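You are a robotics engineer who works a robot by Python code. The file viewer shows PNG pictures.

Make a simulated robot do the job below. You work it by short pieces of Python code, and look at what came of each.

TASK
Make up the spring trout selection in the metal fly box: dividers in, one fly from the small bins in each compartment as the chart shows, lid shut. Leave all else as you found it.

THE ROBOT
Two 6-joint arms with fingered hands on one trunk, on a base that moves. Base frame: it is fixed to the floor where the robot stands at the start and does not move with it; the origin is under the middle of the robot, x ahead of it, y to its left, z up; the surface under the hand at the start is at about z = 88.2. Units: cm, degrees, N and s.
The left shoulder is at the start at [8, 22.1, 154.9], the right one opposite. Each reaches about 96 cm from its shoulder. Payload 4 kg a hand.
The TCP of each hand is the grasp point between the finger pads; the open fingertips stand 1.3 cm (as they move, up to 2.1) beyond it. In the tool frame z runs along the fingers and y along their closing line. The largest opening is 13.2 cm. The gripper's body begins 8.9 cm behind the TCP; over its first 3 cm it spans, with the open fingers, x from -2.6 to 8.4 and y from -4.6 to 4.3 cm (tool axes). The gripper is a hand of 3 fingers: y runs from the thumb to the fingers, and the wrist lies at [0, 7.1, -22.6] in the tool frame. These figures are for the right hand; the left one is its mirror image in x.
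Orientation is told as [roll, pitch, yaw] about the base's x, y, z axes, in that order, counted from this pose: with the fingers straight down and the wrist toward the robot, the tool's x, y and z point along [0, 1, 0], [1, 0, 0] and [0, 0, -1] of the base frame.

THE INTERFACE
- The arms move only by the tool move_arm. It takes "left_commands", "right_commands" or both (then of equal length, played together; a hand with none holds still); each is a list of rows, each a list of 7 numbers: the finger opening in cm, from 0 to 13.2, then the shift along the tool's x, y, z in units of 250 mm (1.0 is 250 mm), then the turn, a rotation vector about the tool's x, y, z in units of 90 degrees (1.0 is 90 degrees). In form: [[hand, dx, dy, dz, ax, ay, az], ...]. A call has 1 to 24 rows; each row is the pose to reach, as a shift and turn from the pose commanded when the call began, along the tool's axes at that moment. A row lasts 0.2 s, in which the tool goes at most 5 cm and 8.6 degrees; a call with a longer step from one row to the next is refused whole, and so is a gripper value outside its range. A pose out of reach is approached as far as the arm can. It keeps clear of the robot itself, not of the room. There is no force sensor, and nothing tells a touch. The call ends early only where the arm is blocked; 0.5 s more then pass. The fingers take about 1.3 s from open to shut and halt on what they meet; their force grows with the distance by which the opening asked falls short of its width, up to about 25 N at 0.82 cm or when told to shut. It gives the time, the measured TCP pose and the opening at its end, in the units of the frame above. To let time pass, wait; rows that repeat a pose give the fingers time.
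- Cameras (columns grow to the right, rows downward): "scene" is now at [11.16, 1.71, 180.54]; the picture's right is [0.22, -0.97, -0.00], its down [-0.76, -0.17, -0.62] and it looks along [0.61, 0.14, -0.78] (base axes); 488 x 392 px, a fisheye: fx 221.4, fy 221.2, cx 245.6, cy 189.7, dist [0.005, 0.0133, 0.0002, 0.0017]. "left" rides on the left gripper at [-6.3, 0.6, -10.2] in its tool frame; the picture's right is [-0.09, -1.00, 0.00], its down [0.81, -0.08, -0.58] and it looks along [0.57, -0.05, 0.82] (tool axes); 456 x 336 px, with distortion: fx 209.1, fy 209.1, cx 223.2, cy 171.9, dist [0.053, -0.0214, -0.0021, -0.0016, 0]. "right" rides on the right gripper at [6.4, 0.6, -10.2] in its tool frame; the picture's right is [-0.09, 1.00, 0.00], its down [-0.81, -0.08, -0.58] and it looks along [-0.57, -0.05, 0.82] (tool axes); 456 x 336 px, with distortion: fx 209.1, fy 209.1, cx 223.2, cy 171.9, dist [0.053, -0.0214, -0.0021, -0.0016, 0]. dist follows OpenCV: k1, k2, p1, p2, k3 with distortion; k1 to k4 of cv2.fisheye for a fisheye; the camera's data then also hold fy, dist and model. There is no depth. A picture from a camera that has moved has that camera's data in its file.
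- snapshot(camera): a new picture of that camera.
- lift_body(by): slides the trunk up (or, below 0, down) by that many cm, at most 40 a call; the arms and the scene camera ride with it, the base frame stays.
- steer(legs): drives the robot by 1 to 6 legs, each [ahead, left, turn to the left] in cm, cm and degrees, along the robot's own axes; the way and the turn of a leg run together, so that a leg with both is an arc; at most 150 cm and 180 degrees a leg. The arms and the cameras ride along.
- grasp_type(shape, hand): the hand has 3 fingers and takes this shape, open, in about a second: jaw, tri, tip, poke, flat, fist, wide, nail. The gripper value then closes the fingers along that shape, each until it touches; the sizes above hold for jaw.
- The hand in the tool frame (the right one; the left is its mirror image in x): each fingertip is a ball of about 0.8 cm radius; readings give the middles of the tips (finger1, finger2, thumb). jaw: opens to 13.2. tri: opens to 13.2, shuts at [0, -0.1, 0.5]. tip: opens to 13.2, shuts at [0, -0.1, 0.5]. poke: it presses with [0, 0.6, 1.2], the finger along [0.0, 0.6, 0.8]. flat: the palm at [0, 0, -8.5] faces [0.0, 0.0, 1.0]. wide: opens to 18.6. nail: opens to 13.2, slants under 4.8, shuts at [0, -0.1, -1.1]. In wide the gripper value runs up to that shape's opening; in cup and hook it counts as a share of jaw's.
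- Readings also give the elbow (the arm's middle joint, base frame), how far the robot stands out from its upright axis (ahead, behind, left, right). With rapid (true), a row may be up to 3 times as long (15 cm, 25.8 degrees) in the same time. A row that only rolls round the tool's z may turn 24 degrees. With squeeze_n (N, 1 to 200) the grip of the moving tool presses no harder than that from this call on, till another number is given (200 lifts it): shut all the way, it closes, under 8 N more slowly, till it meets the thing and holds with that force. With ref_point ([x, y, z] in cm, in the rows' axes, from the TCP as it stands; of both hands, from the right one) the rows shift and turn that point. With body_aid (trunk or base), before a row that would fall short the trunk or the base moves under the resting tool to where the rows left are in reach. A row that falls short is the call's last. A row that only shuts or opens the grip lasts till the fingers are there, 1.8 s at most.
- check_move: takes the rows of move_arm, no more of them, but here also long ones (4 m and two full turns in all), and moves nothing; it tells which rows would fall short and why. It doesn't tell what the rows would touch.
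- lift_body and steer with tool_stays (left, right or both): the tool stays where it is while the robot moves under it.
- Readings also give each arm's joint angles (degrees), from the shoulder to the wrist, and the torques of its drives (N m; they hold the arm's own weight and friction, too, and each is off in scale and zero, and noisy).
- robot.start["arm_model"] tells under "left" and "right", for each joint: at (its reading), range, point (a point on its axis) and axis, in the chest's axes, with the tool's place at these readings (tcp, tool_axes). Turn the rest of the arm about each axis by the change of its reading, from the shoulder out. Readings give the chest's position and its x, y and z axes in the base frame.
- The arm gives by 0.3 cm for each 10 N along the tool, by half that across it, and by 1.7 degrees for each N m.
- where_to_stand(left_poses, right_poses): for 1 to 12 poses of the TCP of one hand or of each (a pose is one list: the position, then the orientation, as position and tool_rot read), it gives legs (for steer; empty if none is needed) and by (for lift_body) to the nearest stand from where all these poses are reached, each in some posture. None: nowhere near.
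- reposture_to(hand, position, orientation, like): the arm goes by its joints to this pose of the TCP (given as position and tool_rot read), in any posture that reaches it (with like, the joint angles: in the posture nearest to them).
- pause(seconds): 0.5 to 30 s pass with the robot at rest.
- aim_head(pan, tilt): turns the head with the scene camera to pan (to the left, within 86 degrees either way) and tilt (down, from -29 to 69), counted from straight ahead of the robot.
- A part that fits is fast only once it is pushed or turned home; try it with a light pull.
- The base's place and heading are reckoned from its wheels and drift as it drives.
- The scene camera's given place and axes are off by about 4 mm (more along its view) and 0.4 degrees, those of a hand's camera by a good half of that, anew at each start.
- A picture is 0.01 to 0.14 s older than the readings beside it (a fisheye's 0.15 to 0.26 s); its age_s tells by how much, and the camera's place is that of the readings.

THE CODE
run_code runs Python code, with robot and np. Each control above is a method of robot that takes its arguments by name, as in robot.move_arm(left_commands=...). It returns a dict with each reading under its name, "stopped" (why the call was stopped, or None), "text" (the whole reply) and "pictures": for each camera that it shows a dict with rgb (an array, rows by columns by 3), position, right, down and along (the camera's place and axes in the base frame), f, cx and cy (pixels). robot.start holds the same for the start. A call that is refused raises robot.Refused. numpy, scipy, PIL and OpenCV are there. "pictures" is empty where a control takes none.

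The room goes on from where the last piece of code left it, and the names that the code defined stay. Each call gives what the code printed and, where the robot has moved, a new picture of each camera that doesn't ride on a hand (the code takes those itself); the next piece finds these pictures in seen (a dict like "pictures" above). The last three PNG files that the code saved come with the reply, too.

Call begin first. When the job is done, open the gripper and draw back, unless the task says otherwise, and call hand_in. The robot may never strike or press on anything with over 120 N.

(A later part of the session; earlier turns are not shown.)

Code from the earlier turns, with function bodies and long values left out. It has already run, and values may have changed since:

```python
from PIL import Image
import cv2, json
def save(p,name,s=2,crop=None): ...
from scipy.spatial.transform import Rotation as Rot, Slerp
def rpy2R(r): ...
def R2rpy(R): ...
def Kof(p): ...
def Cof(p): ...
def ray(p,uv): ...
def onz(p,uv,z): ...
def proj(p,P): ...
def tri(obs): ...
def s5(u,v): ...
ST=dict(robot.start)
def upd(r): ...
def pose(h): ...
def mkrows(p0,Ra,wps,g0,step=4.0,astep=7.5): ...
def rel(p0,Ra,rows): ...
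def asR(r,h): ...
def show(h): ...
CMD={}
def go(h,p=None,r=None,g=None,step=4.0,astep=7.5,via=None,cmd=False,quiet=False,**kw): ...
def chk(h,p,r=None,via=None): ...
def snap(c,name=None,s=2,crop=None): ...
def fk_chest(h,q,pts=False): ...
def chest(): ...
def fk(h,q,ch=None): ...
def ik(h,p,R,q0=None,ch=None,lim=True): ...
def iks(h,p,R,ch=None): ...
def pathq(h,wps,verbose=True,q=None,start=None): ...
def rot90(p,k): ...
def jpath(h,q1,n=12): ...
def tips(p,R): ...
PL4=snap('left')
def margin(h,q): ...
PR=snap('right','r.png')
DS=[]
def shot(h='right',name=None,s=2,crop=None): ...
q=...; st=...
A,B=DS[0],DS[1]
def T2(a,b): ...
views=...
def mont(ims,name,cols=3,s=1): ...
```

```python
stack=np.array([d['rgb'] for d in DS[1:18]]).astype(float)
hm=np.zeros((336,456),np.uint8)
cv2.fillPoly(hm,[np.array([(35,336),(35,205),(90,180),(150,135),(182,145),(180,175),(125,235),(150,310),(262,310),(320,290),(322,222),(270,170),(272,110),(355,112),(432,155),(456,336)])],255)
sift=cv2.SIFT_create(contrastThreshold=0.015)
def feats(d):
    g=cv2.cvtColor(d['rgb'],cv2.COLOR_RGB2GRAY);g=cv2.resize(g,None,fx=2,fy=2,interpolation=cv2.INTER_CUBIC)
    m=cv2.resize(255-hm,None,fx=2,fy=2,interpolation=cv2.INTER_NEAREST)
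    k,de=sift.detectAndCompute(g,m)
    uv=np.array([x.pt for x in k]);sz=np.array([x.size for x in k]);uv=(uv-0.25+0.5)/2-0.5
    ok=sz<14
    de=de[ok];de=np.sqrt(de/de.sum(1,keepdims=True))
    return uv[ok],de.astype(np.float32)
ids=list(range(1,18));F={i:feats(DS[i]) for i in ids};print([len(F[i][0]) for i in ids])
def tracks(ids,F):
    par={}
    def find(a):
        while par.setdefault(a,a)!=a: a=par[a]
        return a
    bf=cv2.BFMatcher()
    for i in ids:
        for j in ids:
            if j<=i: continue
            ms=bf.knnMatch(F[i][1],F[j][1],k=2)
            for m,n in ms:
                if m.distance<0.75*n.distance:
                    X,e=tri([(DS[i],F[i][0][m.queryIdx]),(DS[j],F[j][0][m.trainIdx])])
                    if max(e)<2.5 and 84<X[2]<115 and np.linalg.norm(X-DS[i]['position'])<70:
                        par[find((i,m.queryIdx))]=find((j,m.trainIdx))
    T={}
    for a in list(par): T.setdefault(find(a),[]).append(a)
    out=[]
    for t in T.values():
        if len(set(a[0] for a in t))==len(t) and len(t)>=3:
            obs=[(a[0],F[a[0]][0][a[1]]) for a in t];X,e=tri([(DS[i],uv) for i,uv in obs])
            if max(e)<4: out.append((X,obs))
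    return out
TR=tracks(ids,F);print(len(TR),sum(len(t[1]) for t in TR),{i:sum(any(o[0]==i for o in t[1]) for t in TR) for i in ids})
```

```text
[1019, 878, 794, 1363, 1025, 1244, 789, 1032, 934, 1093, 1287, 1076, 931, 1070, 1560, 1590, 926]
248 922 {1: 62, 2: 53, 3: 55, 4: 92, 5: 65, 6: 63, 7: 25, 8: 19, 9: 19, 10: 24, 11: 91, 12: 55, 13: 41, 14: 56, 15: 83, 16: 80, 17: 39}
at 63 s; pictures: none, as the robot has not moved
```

```python
from scipy.sparse import lil_matrix
def undist(p,uv):
    return cv2.undistortPoints(np.array(uv,float).reshape(-1,1,2),Kof(p),np.array(p['dist'])).reshape(-1,2)
def BA(ids,TR,sp=0.1,sr=0.1,base='cam'):
    n=len(ids);ix={i:k for k,i in enumerate(ids)}
    if base=='cam':
        P0=np.array([DS[i]['position'] for i in ids]);C0=np.array([Cof(DS[i]) for i in ids])
    else:
        t=np.mean([DS[i]['tR'].T@(DS[i]['position']-DS[i]['tp']) for i in ids],0);Rm=Rot.from_matrix([DS[i]['tR'].T@Cof(DS[i]) for i in ids]).mean().as_matrix()
        P0=np.array([DS[i]['tp']+DS[i]['tR']@t for i in ids]);C0=np.array([DS[i]['tR']@Rm for i in ids])
    oi=[];ot=[];on=[]
    for k,(X,obs) in enumerate(TR):
        for i,uv in obs: oi.append(ix[i]);ot.append(k);on.append(undist(DS[i],uv)[0])
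    oi=np.array(oi);ot=np.array(ot);on=np.array(on)
    x0=np.r_[np.zeros(6+6*n),np.array([t[0] for t in TR]).ravel()]
    def cams(x):
        d=x[6:6+6*n].reshape(n,6)
        P=P0+C0@x[:3]+d[:,:3];Cc=Rot.from_rotvec(d[:,3:],degrees=True).as_matrix()@C0@Rot.from_rotvec(x[3:6],degrees=True).as_matrix()
        return P,Cc,d
    def f(x):
        P,Cc,d=cams(x);X=x[6+6*n:].reshape(-1,3)
        c=np.einsum('nji,nj->ni',Cc[oi],X[ot]-P[oi]);r=(c[:,:2]/c[:,2:]-on)*209/0.3
        nr=np.linalg.norm(r,axis=1,keepdims=True)+1e-9; r=r*np.sqrt(2*np.log1p(nr**2/2))/nr
        return np.r_[r.ravel(),(d/np.r_[[sp]*3,[sr]*3]).ravel(),x[:3]/0.25,x[3:6]/0.3]
    m=2*len(oi);S=lil_matrix((m+6*n+6,len(x0)),dtype=int)
    for k in range(len(oi)):
        S[2*k:2*k+2,:6]=1;S[2*k:2*k+2,6+6*oi[k]:12+6*oi[k]]=1;S[2*k:2*k+2,6+6*n+3*ot[k]:9+6*n+3*ot[k]]=1
    for k in range(6*n): S[m+k,6+k]=1
    for k in range(6): S[m+6*n+k,k]=1
    from scipy.optimize._numdiff import approx_derivative,group_columns
    gr=group_columns(S);x=x0;lam=1e-2;c0=(f(x)**2).sum()
    for it in range(60):
        J=approx_derivative(f,x,sparsity=(S,gr),method='2-point',abs_step=1e-5);H=(J.T@J).toarray();g=J.T@f(x)
        while lam<1e6:
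            dx=-np.linalg.solve(H+lam*np.eye(len(x)),g);c1=(f(x+dx)**2).sum()
            if c1<c0: break
            lam*=5
        if c1>=c0: break
        x=x+dx;lam/=3;dc=c0-c1;c0=c1
        if dc<0.02: break
    P,Cc,d=cams(x);sd=np.sqrt(np.diag(np.linalg.inv(H+1e-6*np.eye(len(x))))[:6])
    print(base,'cost',round(c0),'n',m,'mount',x[:6].round(3),'sd',sd.round(3),'per-view sd',d.std(0).round(3))
    return dict(P=P,C=Cc,d=d,x=x,ids=ids,X=x[6+6*n:].reshape(-1,3))
np.set_printoptions(precision=3)
b1=BA(ids,TR,base='cam');b2=BA(ids,TR,base='tcp')
print(b1['d']);print(b2['d'])
```

```text
cam cost 747 n 1844 mount [-0.082  0.265 -0.098 -0.09  -0.278 -0.138] sd [0.047 0.103 0.134 0.081 0.094 0.116] per-view sd [0.053 0.053 0.053 0.054 0.04  0.036]
tcp cost 751 n 1844 mount [-0.027  0.175 -0.261 -0.16  -0.341 -0.151] sd [0.047 0.103 0.134 0.081 0.094 0.116] per-view sd [0.042 0.083 0.051 0.044 0.043 0.042]
[[ 0.053  0.075 -0.062 -0.012  0.003  0.056]
 [-0.007  0.102 -0.044 -0.034  0.076  0.008]
 [-0.053  0.001  0.003 -0.005 -0.032  0.015]
 [ 0.056 -0.009  0.053  0.113  0.017 -0.024]
 [ 0.042  0.016  0.021 -0.098 -0.019 -0.035]
 [-0.098 -0.041 -0.002  0.033  0.006 -0.003]
 [ 0.039  0.048  0.066 -0.008  0.022 -0.064]
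 [-0.038  0.002  0.009 -0.046  0.029 -0.039]
 [ 0.005 -0.075  0.019 -0.027 -0.012  0.029]
 [-0.007 -0.004 -0.125  0.048  0.002 -0.013]
 [ 0.019  0.046 -0.009  0.035 -0.033 -0.059]
 [ 0.024 -0.014 -0.076 -0.04   0.044  0.043]
 [-0.014 -0.078  0.044 -0.036 -0.049 -0.001]
 [-0.036 -0.079  0.007 -0.002 -0.103  0.051]
 [ 0.071 -0.046  0.048 -0.037  0.012  0.035]
 [-0.11  -0.007  0.081  0.12   0.044  0.027]
 [ 0.064  0.068 -0.029  0.015  0.    -0.019]]
[[ 0.074 -0.101  0.068  0.012  0.029 -0.046]
 [ 0.031  0.114 -0.06  -0.062  0.079 -0.024]
 [ 0.01   0.083  0.03   0.048 -0.037 -0.036]
 [-0.014 -0.116 -0.025  0.038 -0.013  0.047]
 [-0.006  0.168 -0.044 -0.022  0.014  0.026]
 [ 0.004 -0.063 -0.064  0.066 -0.072  0.013]
 [-0.025  0.018 -0.044 -0.042  0.048 -0.019]
 [-0.096  0.013  0.104 -0.091  0.081  0.001]
 [ 0.029 -0.048  0.047  0.009 -0.032 -0.004]
 [ 0.01  -0.079 -0.003  0.027 -0.033 -0.023]
 [-0.006  0.131 -0.065  0.053  0.018 -0.074]
 [ 0.034  0.038  0.089 -0.004 -0.015  0.055]
 [-0.062  0.035 -0.014 -0.013 -0.007 -0.01 ]
 [-0.031 -0.079 -0.003 -0.045 -0.057  0.06 ]
 [-0.017 -0.053  0.02  -0.033  0.003  0.094]
 [-0.002 -0.059 -0.009  0.055  0.028 -0.03 ]
 [ 0.075  0.004 -0.024 -0.015 -0.042 -0.017]]
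at 63 s; pictures: none, as the robot has not moved
```

```python
MT={'right':(np.mean([DS[i]['tR'].T@(DS[i]['position']-DS[i]['tp']) for i in ids],0),Rot.from_matrix([DS[i]['tR'].T@Cof(DS[i]) for i in ids]).mean().as_matrix())}
print(MT)
def setcam(d,P,C):
    d['position']=np.array(P);d['right'],d['down'],d['along']=C[:,0].copy(),C[:,1].copy(),C[:,2].copy()
def avg(d):
    if 'raw' not in d: d['raw']=(np.array(d['position']),Cof(d))
    t,Rm=MT[d['hand']]
    P=(d['raw'][0]+d['tp']+d['tR']@t)/2;Cc=Rot.from_matrix([d['raw'][1],d['tR']@Rm]).mean().as_matrix()
    setcam(d,P,Cc);d['avg']=(P,Cc)
for d in DS: avg(d)
b3=BA(ids,TR,sp=0.05,sr=0.05)
for k,i in enumerate(ids): setcam(DS[i],b3['P'][k],b3['C'][k])
def zoom(d,c,r=30,s=8,grid=True,marks=None):
    u0,v0=int(round(c[0]))-r,int(round(c[1]))-r
    M=np.array([[s,0,-s*u0+ (s-1)/2],[0,s,-s*v0+(s-1)/2]],float)
    im=cv2.warpAffine(d['rgb'],M,(2*r*s,2*r*s),flags=cv2.INTER_CUBIC)
    if grid:
        for u in range((u0//10+1)*10,u0+2*r,10):
            x=int((u-u0)*s+(s-1)/2);cv2.line(im,(x,0),(x,10),(255,255,0),1);cv2.putText(im,str(u),(x-12,22),0,0.4,(255,255,0),1)
        for v in range((v0//10+1)*10,v0+2*r,10):
            y=int((v-v0)*s+(s-1)/2);cv2.line(im,(0,y),(10,y),(255,255,0),1);cv2.putText(im,str(v),(12,y+4),0,0.4,(255,255,0),1)
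    if marks is not None:
        for m in np.array(marks).reshape(-1,2):
            cv2.circle(im,(int(round((m[0]-u0)*s+(s-1)/2)),int(round((m[1]-v0)*s+(s-1)/2))),2,(255,0,0),-1)
    return im
mont([zoom(DS[1],(218,64),20,11),zoom(DS[2],(225,153),20,11),zoom(DS[6],(60,52),20,11),zoom(DS[7],(96,131),20,11),zoom(DS[7],(134,46),20,11),zoom(DS[2],(140,92),20,11),zoom(DS[11],(37,103),20,11),zoom(DS[3],(310,80),20,11),zoom(DS[7],(220,42),20,11)],'a.png')
```

```text
{'right': (array([  6.257,   0.543, -10.282]), array([[-0.093, -0.815, -0.572],
       [ 0.996, -0.076, -0.054],
       [ 0.   , -0.575,  0.818]]))}
cam cost 777 n 1844 mount [-0.051  0.282 -0.248 -0.094 -0.322 -0.136] sd [0.027 0.064 0.083 0.059 0.06  0.071] per-view sd [0.033 0.044 0.028 0.025 0.019 0.02 ]
at 63 s; pictures: a.png
```

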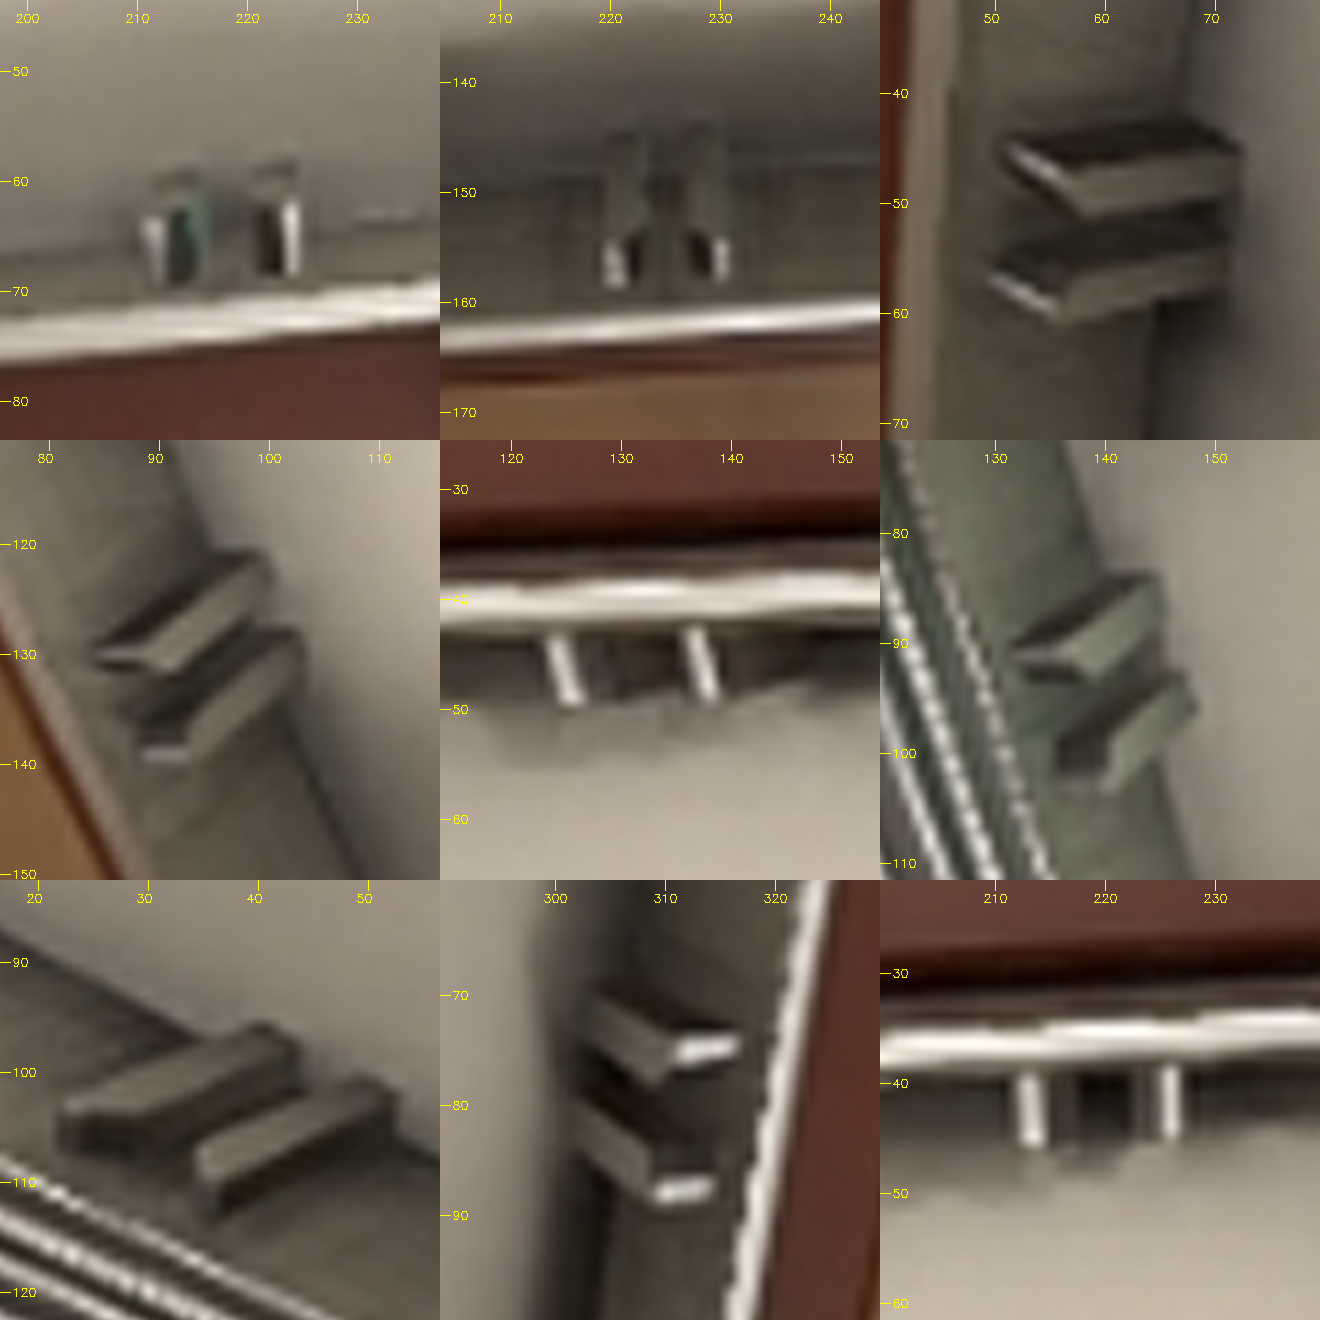

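```python
def T(obs): return tri([(DS[i],uv) for i,uv in obs])
print('left',T([(1,(217.8,65)),(2,(225.3,156.6))]))
print('right',T([(6,(53.5,52.5)),(7,(90,134.5))]))
print('front-left',T([(7,(219.6,42.2)),(3,(312.7,81.3))]))
print('back-left',T([(2,(136.5,96.5)),(11,(31.5,105.5))]))
print('front-right',onz(DS[7],(131.3,46),90.2))
def vis(P,ids_=None,m=12):
    out=[]
    for i in (ids_ or range(len(DS))):
        d=DS[i];c=(np.array(P)-d['position'])@Cof(d)
        if c[2]<1 or abs(c[0]/c[2])>1.2 or abs(c[1]/c[2])>0.9: continue
        uv=proj(d,P)[0]
        if m<uv[0]<456-m and m<uv[1]<336-m and not hm[int(uv[1]),int(uv[0])]: out.append((np.linalg.norm(c),i,uv))
    return sorted(out,key=lambda a:a[0])
def around(P,n=6,r=20,s=11,ids_=None,marks=None):
    o=[]
    for dist,i,uv in vis(P,ids_)[:n]:
        im=zoom(DS[i],uv,r,s,marks=proj(DS[i],P if marks is None else marks));cv2.putText(im,str(i),(im.shape[1]-40,im.shape[0]-10),0,0.8,(0,255,255),2);o.append(im)
    return o
XL=T([(1,(217.8,65)),(2,(225.3,156.6))])[0];XR=T([(6,(53.5,52.5)),(7,(90,134.5))])[0]
mont(around(XL,6,16,10)+around(XR,6,16,10),'a.png',4)
```

```text
left (array([69.549, 20.15 , 90.24 ]), [0.1, 0.1])
right (array([68.496,  2.887, 89.304]), [0.0, 0.0])
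front-left (array([61.882, 12.99 , 84.301]), [31.4, 29.2])
back-left (array([75.312, 14.209, 89.775]), [1.0, 1.0])
front-right [[62.47   9.403 90.2  ]]
at 63 s; pictures: a.png
```

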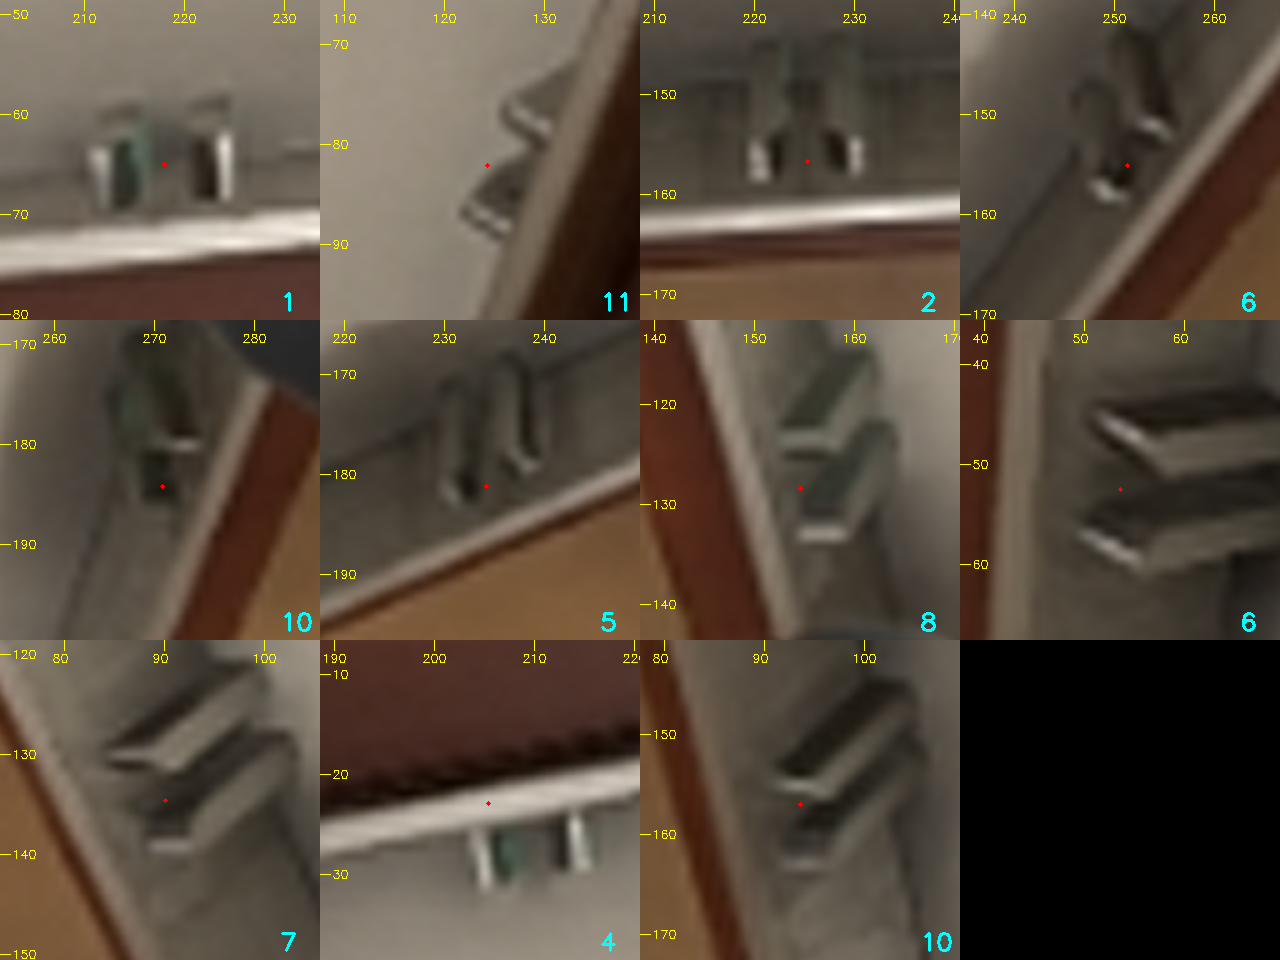

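```python
OBS={}
OBS['L']=[(1,(217.8,65)),(2,(225.3,156.6)),(11,(126.3,82.7)),(6,(251.8,154.4)),(5,(234.3,180.8))]
OBS['R']=[(6,(53.0,52.5)),(7,(88.8,134.5)),(8,(156.0,128.3)),(4,(209.3,27.6)),(10,(93.6,159.0))]
for k in 'LR': print(k,T(OBS[k]))
XL=T(OBS['L'])[0];XR=T(OBS['R'])[0]
ctr=(XL+XR)/2;ey=(XL-XR);ey[2]=0;ey/=np.linalg.norm(ey);ex=np.array([ey[1],-ey[0],0]);print(ctr,np.degrees(np.arctan2(ex[1],ex[0])))
G0={k:ctr+ex*a+ey*b for k,(a,b) in dict(FL=(-6.3,3),FR=(-6.3,-3),BL=(6.3,3),BR=(6.3,-3)).items()}
mont(around(G0['FL'],8,16,10)+around(G0['FR'],8,16,10),'a.png',4)
mont(around(G0['BL'],8,16,10)+around(G0['BR'],8,16,10),'b.png',4)
```

```text
L (array([69.564, 20.22 , 90.086]), [0.8, 0.2, 0.5, 0.2, 0.1])
R (array([68.22 ,  3.302, 90.027]), [0.4, 0.3, 0.0, 0.3, 0.4])
[68.892 11.761 90.056] -4.543034449645193
at 63 s; pictures: a.png, b.png
```

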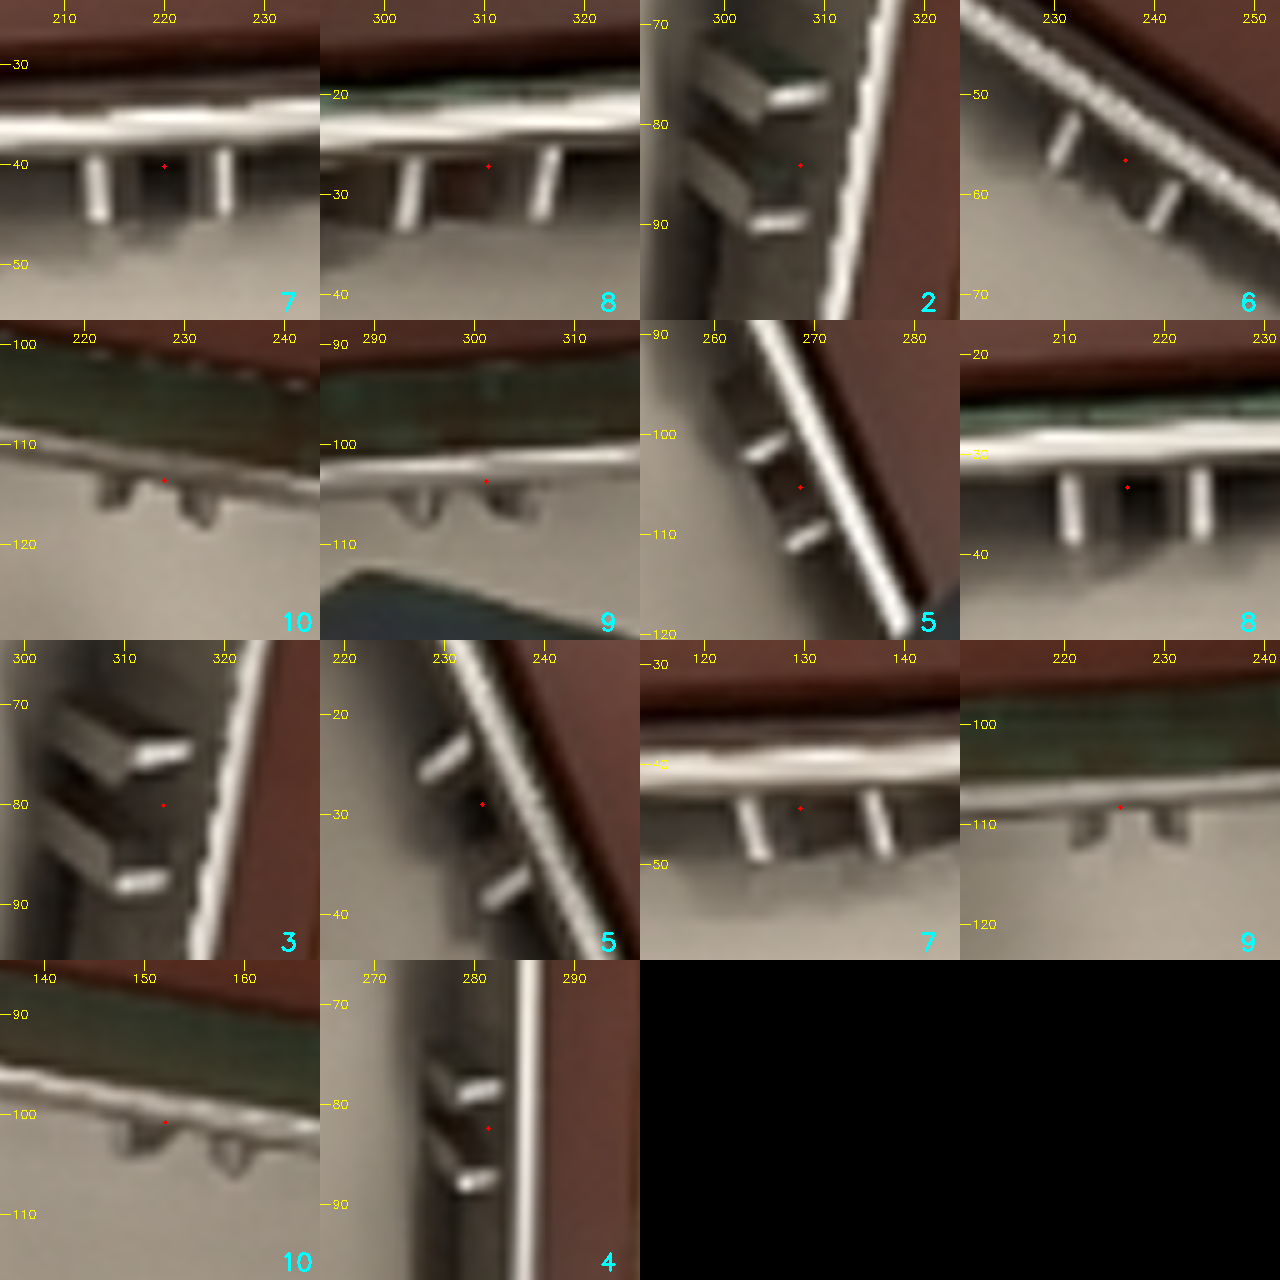

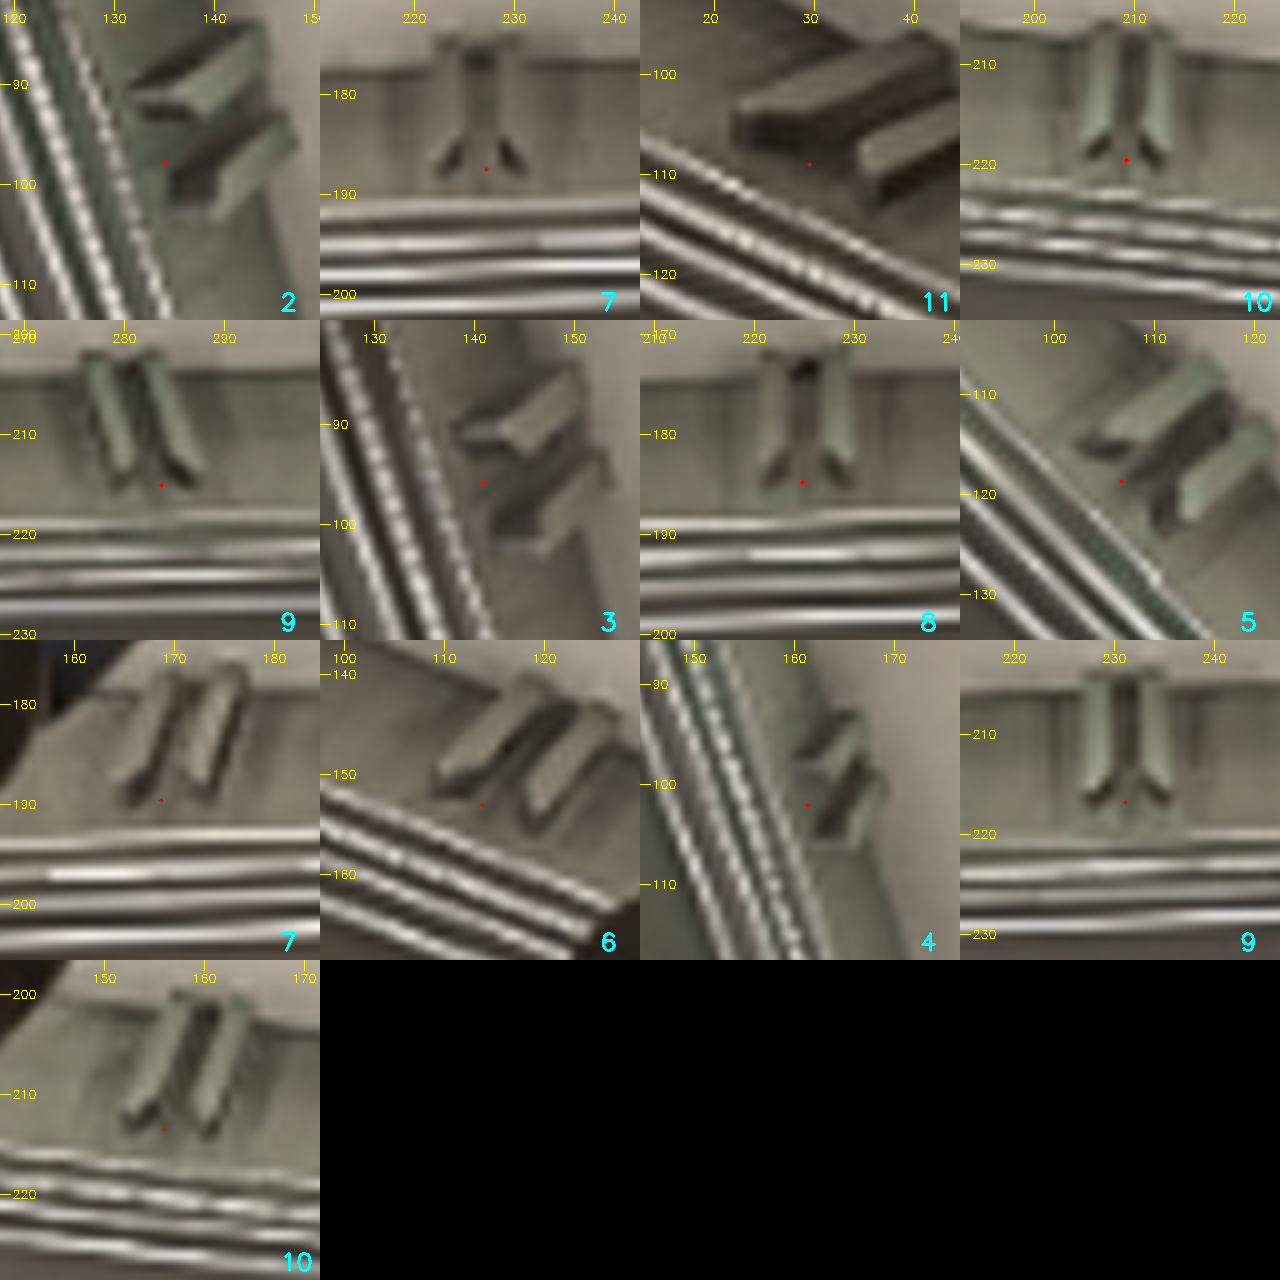

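```python
OBS['FL']=[(7,(219.6,42.2)),(8,(309.4,29.4)),(2,(306.3,83.5)),(6,(236,56.9)),(5,(267.2,105.7))]
OBS['FR']=[(8,(217.2,35.3)),(3,(312.7,81.4)),(5,(233.1,30.9)),(7,(131.1,46.2)),(4,(280.3,83.2))]
OBS['BL']=[(2,(136.4,96.7)),(7,(226.8,187.6)),(10,(209,219.5)),(9,(283.4,215.3)),(3,(142.8,96.1)),(11,(30,107.8))]
OBS['BR']=[(3,(142.8,96.1)),(8,(225.3,184.9)),(5,(107.6,119.0)),(7,(169,189.3)),(6,(114.7,153.3)),(9,(231.4,216.8)),(10,(156.5,213.5))]
OBS['BL']=[o for o in OBS['BL'] if o[0]!=3]
SL={}
for k in OBS: SL[k],e=T(OBS[k]);print(k,SL[k],e,'local',((SL[k]-ctr)@ex).round(2),((SL[k]-ctr)@ey).round(2))
def BX(a,b,z): 
    p=ctr+ex*a+ey*b;p=p.copy();p[2]=z;return p
mont(around(BX(-6.5,8.8,90.9),4,16,10)+around(BX(-6.5,-8.8,90.9),4,16,10)+around(BX(6.5,8.8,88.2),4,16,10),'a.png',4)
```

```text
L [69.564 20.22  90.086] [0.8, 0.2, 0.5, 0.2, 0.1] local -0.0 8.49
R [68.22   3.302 90.027] [0.4, 0.3, 0.0, 0.3, 0.4] local -0.0 -8.49
FL [62.943 15.205 90.055] [0.3, 0.3, 0.1, 0.7, 0.2] local -6.2 2.96
FR [62.476  9.328 90.085] [0.3, 0.3, 0.1, 0.3, 0.2] local -6.2 -2.93
BL [75.339 14.225 90.083] [1.0, 0.5, 0.2, 0.5, 1.2] local 6.23 2.97
BR [74.851  8.34  90.128] [1.1, 0.5, 0.1, 0.1, 0.5, 0.2, 0.2] local 6.21 -2.94
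at 63 s; pictures: a.png
```

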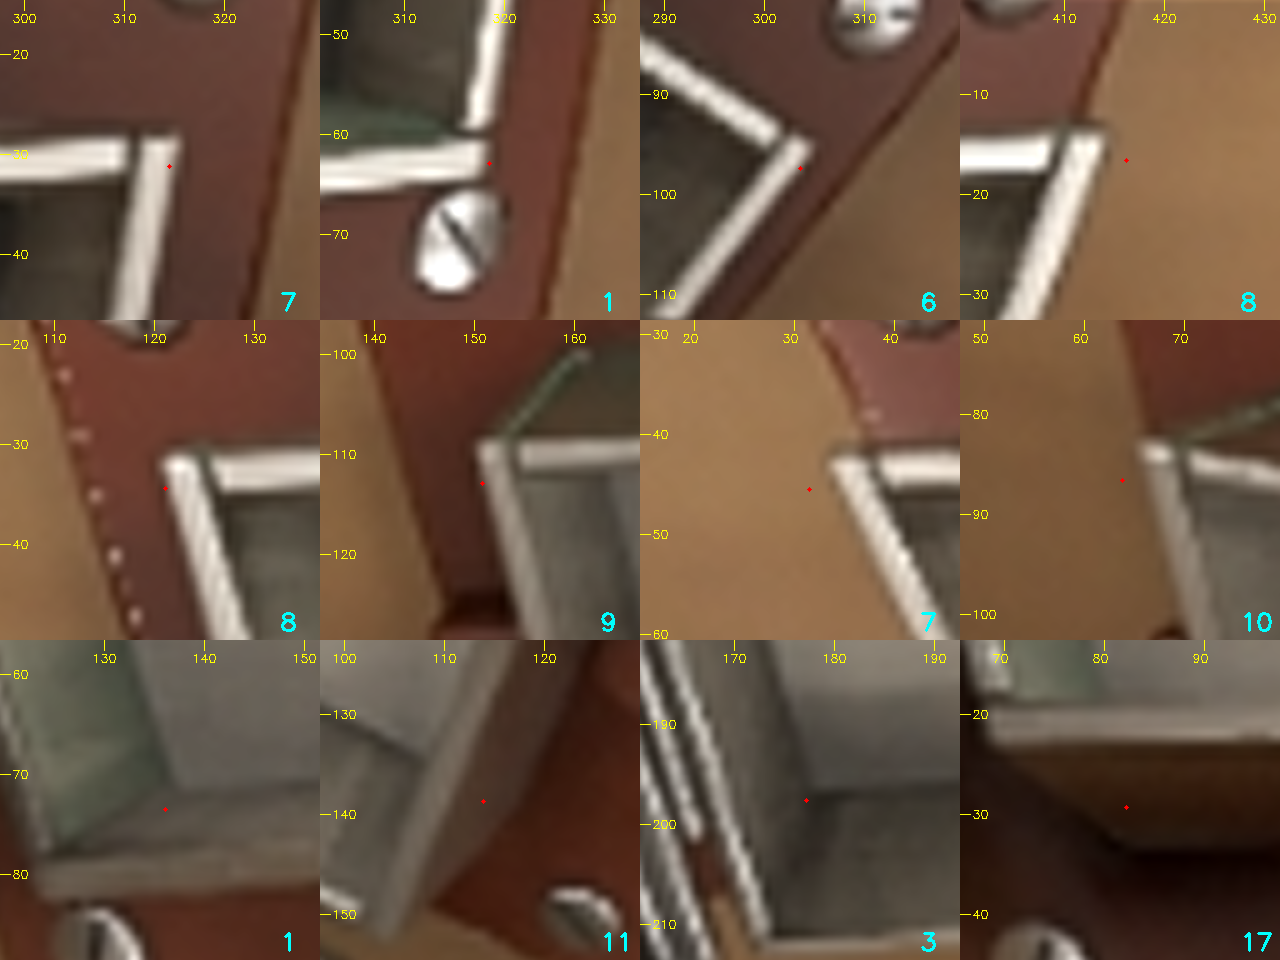

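```python
def loc(X): return np.array([(X-ctr)@ex,(X-ctr)@ey,X[2]]).round(2)
OBS['cFL']=[(7,(315.5,28.2)),(1,(318.3,64.2)),(6,(305,95.2)),(8,(414.2,13.7))]
OBS['cFR']=[(8,(120.8,31)),(9,(150.3,108.5)),(7,(33.6,42.2)),(10,(65.7,82.7))]
OBS['cBL']=[(1,(124.2,82.6)),(11,(103.5,153)),(17,(69,23))]
OBS['fBL']=[(1,(137,71.5)),(3,(177.7,197))]
for k in ('cFL','cFR','cBL','fBL'): X,e=T(OBS[k]);print(k,X,e,loc(X))
mont([zoom(DS[11],(250,190),70,5),zoom(DS[12],(150,140),85,4),zoom(DS[13],(230,100),110,3),zoom(DS[14],(180,150),85,4)],'a.png',2)
```

```text
cFL [62.979 21.216 90.486] [0.4, 0.3, 0.3, 0.8] [-6.64  8.96 90.49]
cFR [61.557  3.369 90.388] [0.3, 0.4, 0.2, 0.5] [-6.65 -8.95 90.39]
cBL [76.219 20.176 90.526] [0.7, 0.5, 0.5] [ 6.64  8.97 90.53]
fBL [75.943 19.897 88.251] [0.3, 0.2] [ 6.38  8.67 88.25]
at 63 s; pictures: a.png
```

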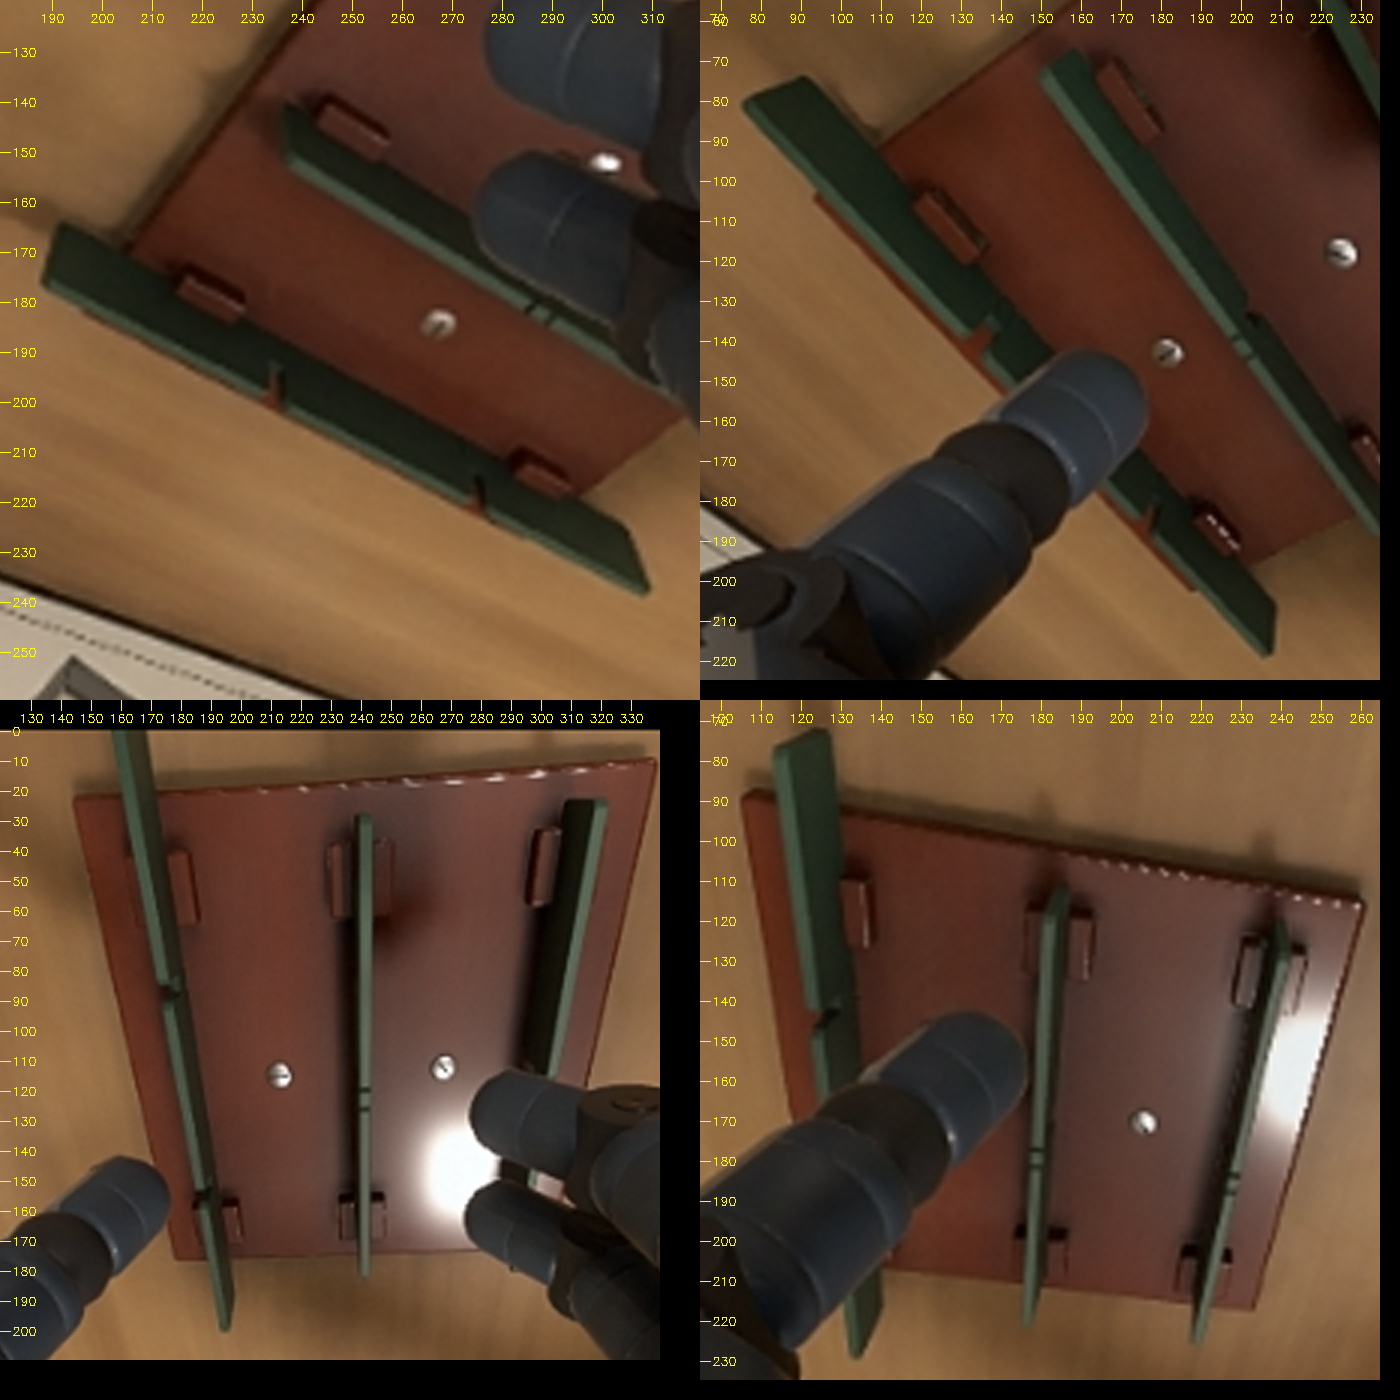

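```python
DV={}
DV['LtR']=[(11,(188.3,176.0)),(12,(76.7,80.0)),(14,(115,76.2))]
DV['LtL']=[(11,(309.2,238)),(12,(207,218.5)),(13,(194.3,199.5)),(14,(133.8,229))]
DV['LbR']=[(11,(191.8,164.8)),(12,(90,74)),(14,(125,72.3))]
DV['Ln1']=[(11,(234.5,200.3)),(12,(134,140.5)),(13,(175.7,88)),(14,(124.3,144.5))]
DV['Ln2']=[(11,(275.3,221.6)),(12,(176,187)),(13,(186.7,154.5))]
DV['MtR']=[(11,(237.7,151)),(12,(150.7,72.5)),(13,(241.5,30)),(14,(182.3,119.5))]
DV['Mc']=[(11,(287.3,182.3)),(12,(200.5,142)),(13,(241,122.5)),(14,(178.8,178.5))]
DV['MtL']=[(13,(241,181)),(14,(176.8,221.5))]
DV['FtR']=[(13,(319.5,23.5)),(14,(240.7,127))]
DP={}
for k in DV: DP[k],e=T(DV[k]);print(k,DP[k],e)
print('long len',np.linalg.norm(DP['LtR']-DP['LtL']),'yaw',np.degrees(np.arctan2(*(DP['LtL']-DP['LtR'])[[0,1]])),'mid',(DP['LtR']+DP['LtL'])/2,(DP['Ln1']+DP['Ln2'])/2)
print('short',np.linalg.norm(DP['MtR']-DP['Mc']),np.degrees(np.arctan2(*(DP['Mc']-DP['MtR'])[[0,1]])))
print(onz(DS[14],[(240.7,127),(227.8,185.3),(219,225.5)],DP['Mc'][2]))
print(onz(DS[13],[(239.2,60),(243.8,60)],DP['Mc'][2]))
print('rack',T([(13,(213,114.7)),(12,(181.7,143)),(11,(267.5,184.5))]))
```

```text
LtR [75.205 27.701 89.945] [0.7, 0.6, 0.8]
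LtL [76.659 45.    89.809] [0.2, 0.3, 0.7, 0.3]
LbR [75.098 27.722 88.15 ] [0.5, 0.5, 0.7]
Ln1 [75.616 33.357 90.02 ] [0.9, 0.5, 0.7, 0.9]
Ln2 [76.129 39.206 90.108] [0.2, 0.7, 1.0]
MtR [70.384 30.471 89.953] [0.2, 0.8, 0.7, 0.3]
Mc [70.949 36.77  89.93 ] [0.4, 0.6, 0.3, 0.4]
MtL [71.376 42.784 90.173] [0.8, 0.7]
FtR [65.373 30.842 89.676] [0.3, 0.3]
long len 17.360445702932424 yaw 4.803174359526865 mid [75.932 36.35  89.877] [75.873 36.282 90.064]
short 6.325045325405778 5.1202863750576135
[[65.42  30.723 89.93 ]
 [65.911 37.167 89.93 ]
 [66.373 43.401 89.93 ]]
[[70.707 32.173 89.93 ]
 [70.386 32.215 89.93 ]]
rack (array([73.378, 36.519, 87.886]), [0.1, 0.2, 0.2])
at 63 s; pictures: none, as the robot has not moved
```

```python
MO={'right':b3['x'][:6].copy()}
_shot=shot
def shot(h='right',name=None,s=2,crop=None):
    d=_shot(h,name,s,crop)
    if h in MT:
        avg(d);P,Cc=d['avg'];m=MO[h]
        setcam(d,P+Cc@m[:3],Cc@Rot.from_rotvec(m[3:],degrees=True).as_matrix())
    d['id']=len(DS)-1
    return d
def mount(h):
    t,Rm=MT[h];m=MO[h];return t+Rm@m[:3],Rm@Rot.from_rotvec(m[3:],degrees=True).as_matrix()
def toolcam(d):
    e=dict(d);t,Rm=mount(d['hand']);setcam(e,t,Rm);return e
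def tcp_of(d):
    t,Rm=mount(d['hand']);R=Cof(d)@Rm.T;return d['position']-R@t,R
print(mount('right'))
def over(d,lines,name=None,s=3,crop=None,pts=None):
    im=cv2.resize(d['rgb'],None,fx=s,fy=s,interpolation=cv2.INTER_CUBIC)
    for ln in lines:
        ln=np.array(ln,float)
        for a,b in zip(ln[:-1],ln[1:]):
            n=max(2,int(np.linalg.norm(b-a)/0.25));P=a+(b-a)*np.linspace(0,1,n)[:,None]
            c=(P-d['position'])@Cof(d);ok=(c[:,2]>1)&(np.abs(c[:,0]/c[:,2])<1.3)&(np.abs(c[:,1]/c[:,2])<1.0)
            if ok.any():
                for uv in proj(d,P[ok]): cv2.circle(im,tuple(np.round(uv*s+(s-1)/2).astype(int)),1,(255,0,0),-1)
    if pts is not None:
        for uv in proj(d,pts): cv2.circle(im,tuple(np.round(uv*s+(s-1)/2).astype(int)),3,(0,255,255),1)
    if crop: im=im[crop[1]*s:crop[3]*s,crop[0]*s:crop[2]*s]
    if name: Image.fromarray(im).save(name)
    return im
YAWD=175.1
LC=np.array([75.9,36.32,89.95])
go('right',[LC[0],LC[1],94],[0,0,YAWD],g=6)
go('right',g=0,cmd=True,squeeze_n=10);upd(robot.pause(seconds=0.5))
d=shot();print(ST['right_fingertips'])
tc=toolcam(d);over(tc,[],'a.png',pts=ST['right_fingertips'])
```

```text
(array([  6.174,   0.484, -10.646]), array([[-0.094, -0.814, -0.573],
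       [ 0.996, -0.074, -0.059],
       [ 0.006, -0.576,  0.817]]))
right p [76.13 36.32 93.95] r [  0.    0.1 175.6] w 5.97 q [-38.1, 28.9, 0.0, 52.3, -32.6, -54.1, -124.3] stop None
right p [76.18 36.33 93.9 ] r [ -0.1   0.2 175.7] w 0.01 q [-38.0, 28.9, 0.0, 52.2, -32.7, -53.8, -124.1] stop None
[[1.19, 0.43, 0.43], [-1.23, 0.36, 0.45], [-0.03, -0.29, 0.28]]
at 67 s; pictures: scene, a.png
```

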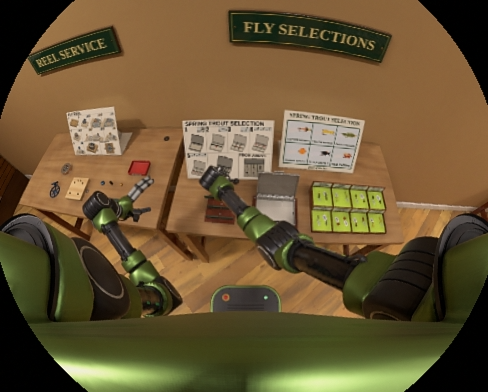

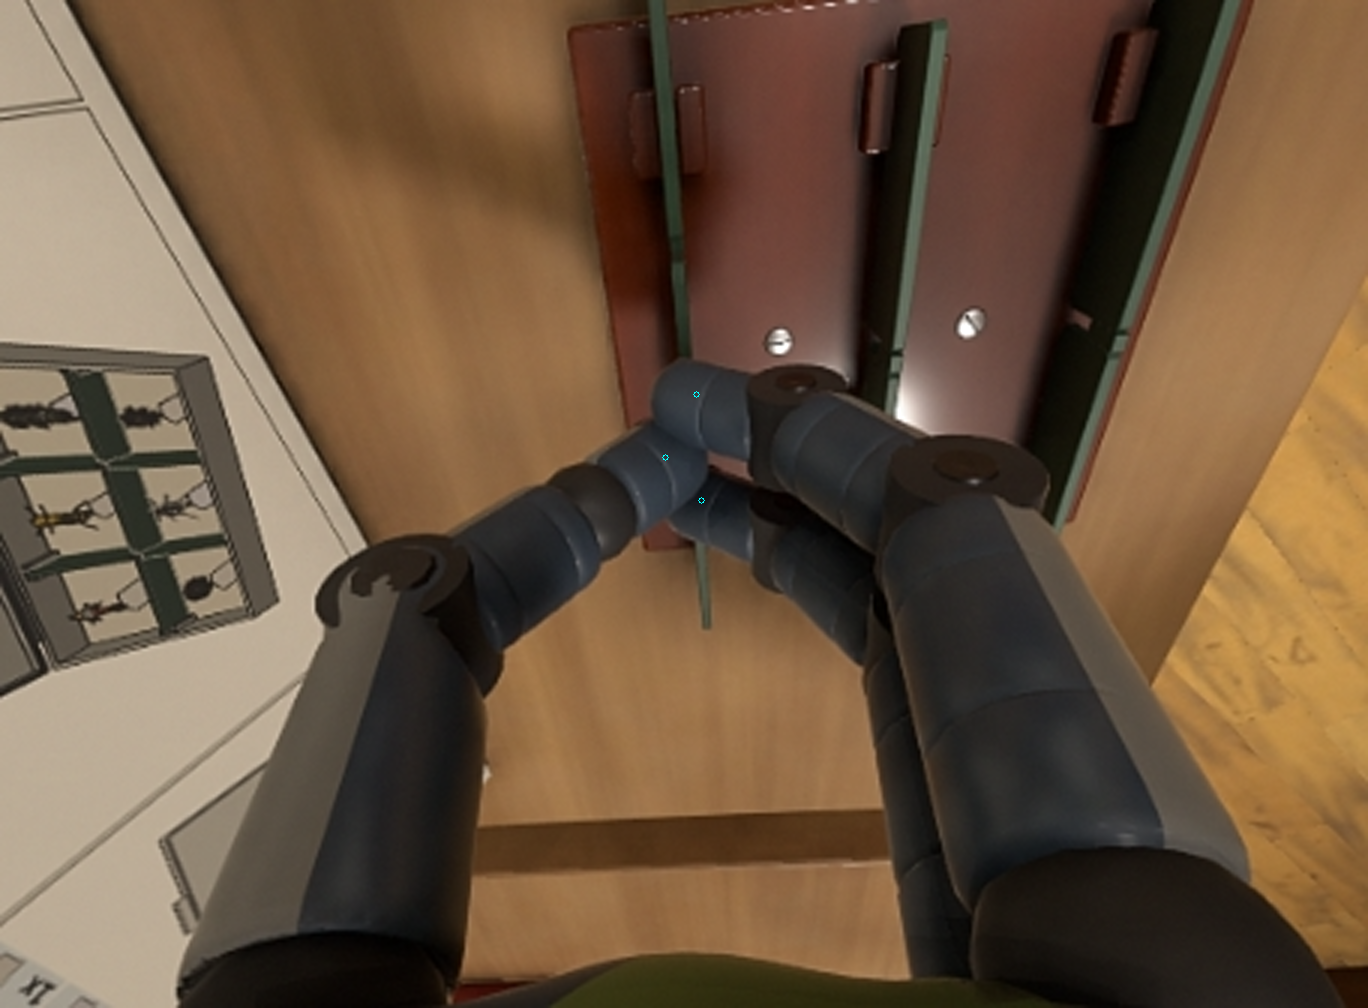

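```python
def nudge(h,dp=(0,0,0),drv=(0,0,0),g=None,about=None,step=1.0,astep=3,**kw):
    p0,Ra=CMD[h] if h in CMD else pose(h)
    dR=Rot.from_rotvec(drv,degrees=True).as_matrix()
    p=p0+np.array(dp,float)
    if about is not None: p=p+(dR-np.eye(3))@(p0-np.array(about))
    return go(h,p,dR@Ra,g=g,cmd=True,step=step,astep=astep,**kw)
def fine(h,p,r,n=2,tol=0.06):
    R=asR(r,h)
    for k in range(n+1):
        d=shot(h);pe,Re=tcp_of(d)
        dp=np.array(p)-pe;dr=Rot.from_matrix(R@Re.T).as_rotvec(degrees=True)
        if k==n or (np.abs(dp).max()<tol and np.abs(dr).max()<0.15): break
        nudge(h,dp,dr,quiet=True)
    print('fine err',dp.round(2),dr.round(2));return d
def divlines(c,yawdeg,L,H=2.15,t=0.3):
    a=np.radians(yawdeg);u=np.array([np.sin(a),np.cos(a),0]);n=np.array([np.cos(a),-np.sin(a),0]);z=np.array([0,0,H])
    return [[c-u*L/2+s*n*t/2,c+u*L/2+s*n*t/2,c+u*L/2+s*n*t/2-z,c-u*L/2+s*n*t/2-z,c-u*L/2+s*n*t/2] for s in(-1,1)]
go('right',g=2.5,cmd=True);upd(robot.pause(seconds=0.5))
fine('right',[LC[0],LC[1],92.5],[0,0,YAWD])
nudge('right',[0,0,-2.75])
d=fine('right',[LC[0],LC[1],89.75],[0,0,YAWD])
over(d,divlines(LC,4.9,17.2),'a.png');print(ST['right_fingertips'])
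```

```text
right p [76.18 36.33 93.9 ] r [ -0.1   0.2 175.7] w 2.45 q [-38.0, 28.9, 0.0, 52.2, -32.7, -53.8, -124.1] stop None
fine err [-0.06  0.03 -0.03] [ 0.02  0.06 -0.09]
right p [75.8  36.5  89.92] r [  0.    0.1 175.2] w 2.46 q [-38.3, 32.6, 0.0, 38.7, -37.6, -46.3, -116.4] stop None
fine err [ 0.01 -0.04  0.06] [ 0.12 -0.02  0.34]
[[1.14, 2.09, 0.53], [-1.18, 2.03, 0.48], [0.02, -2.19, 0.37]]
at 73 s; pictures: scene, a.png
```

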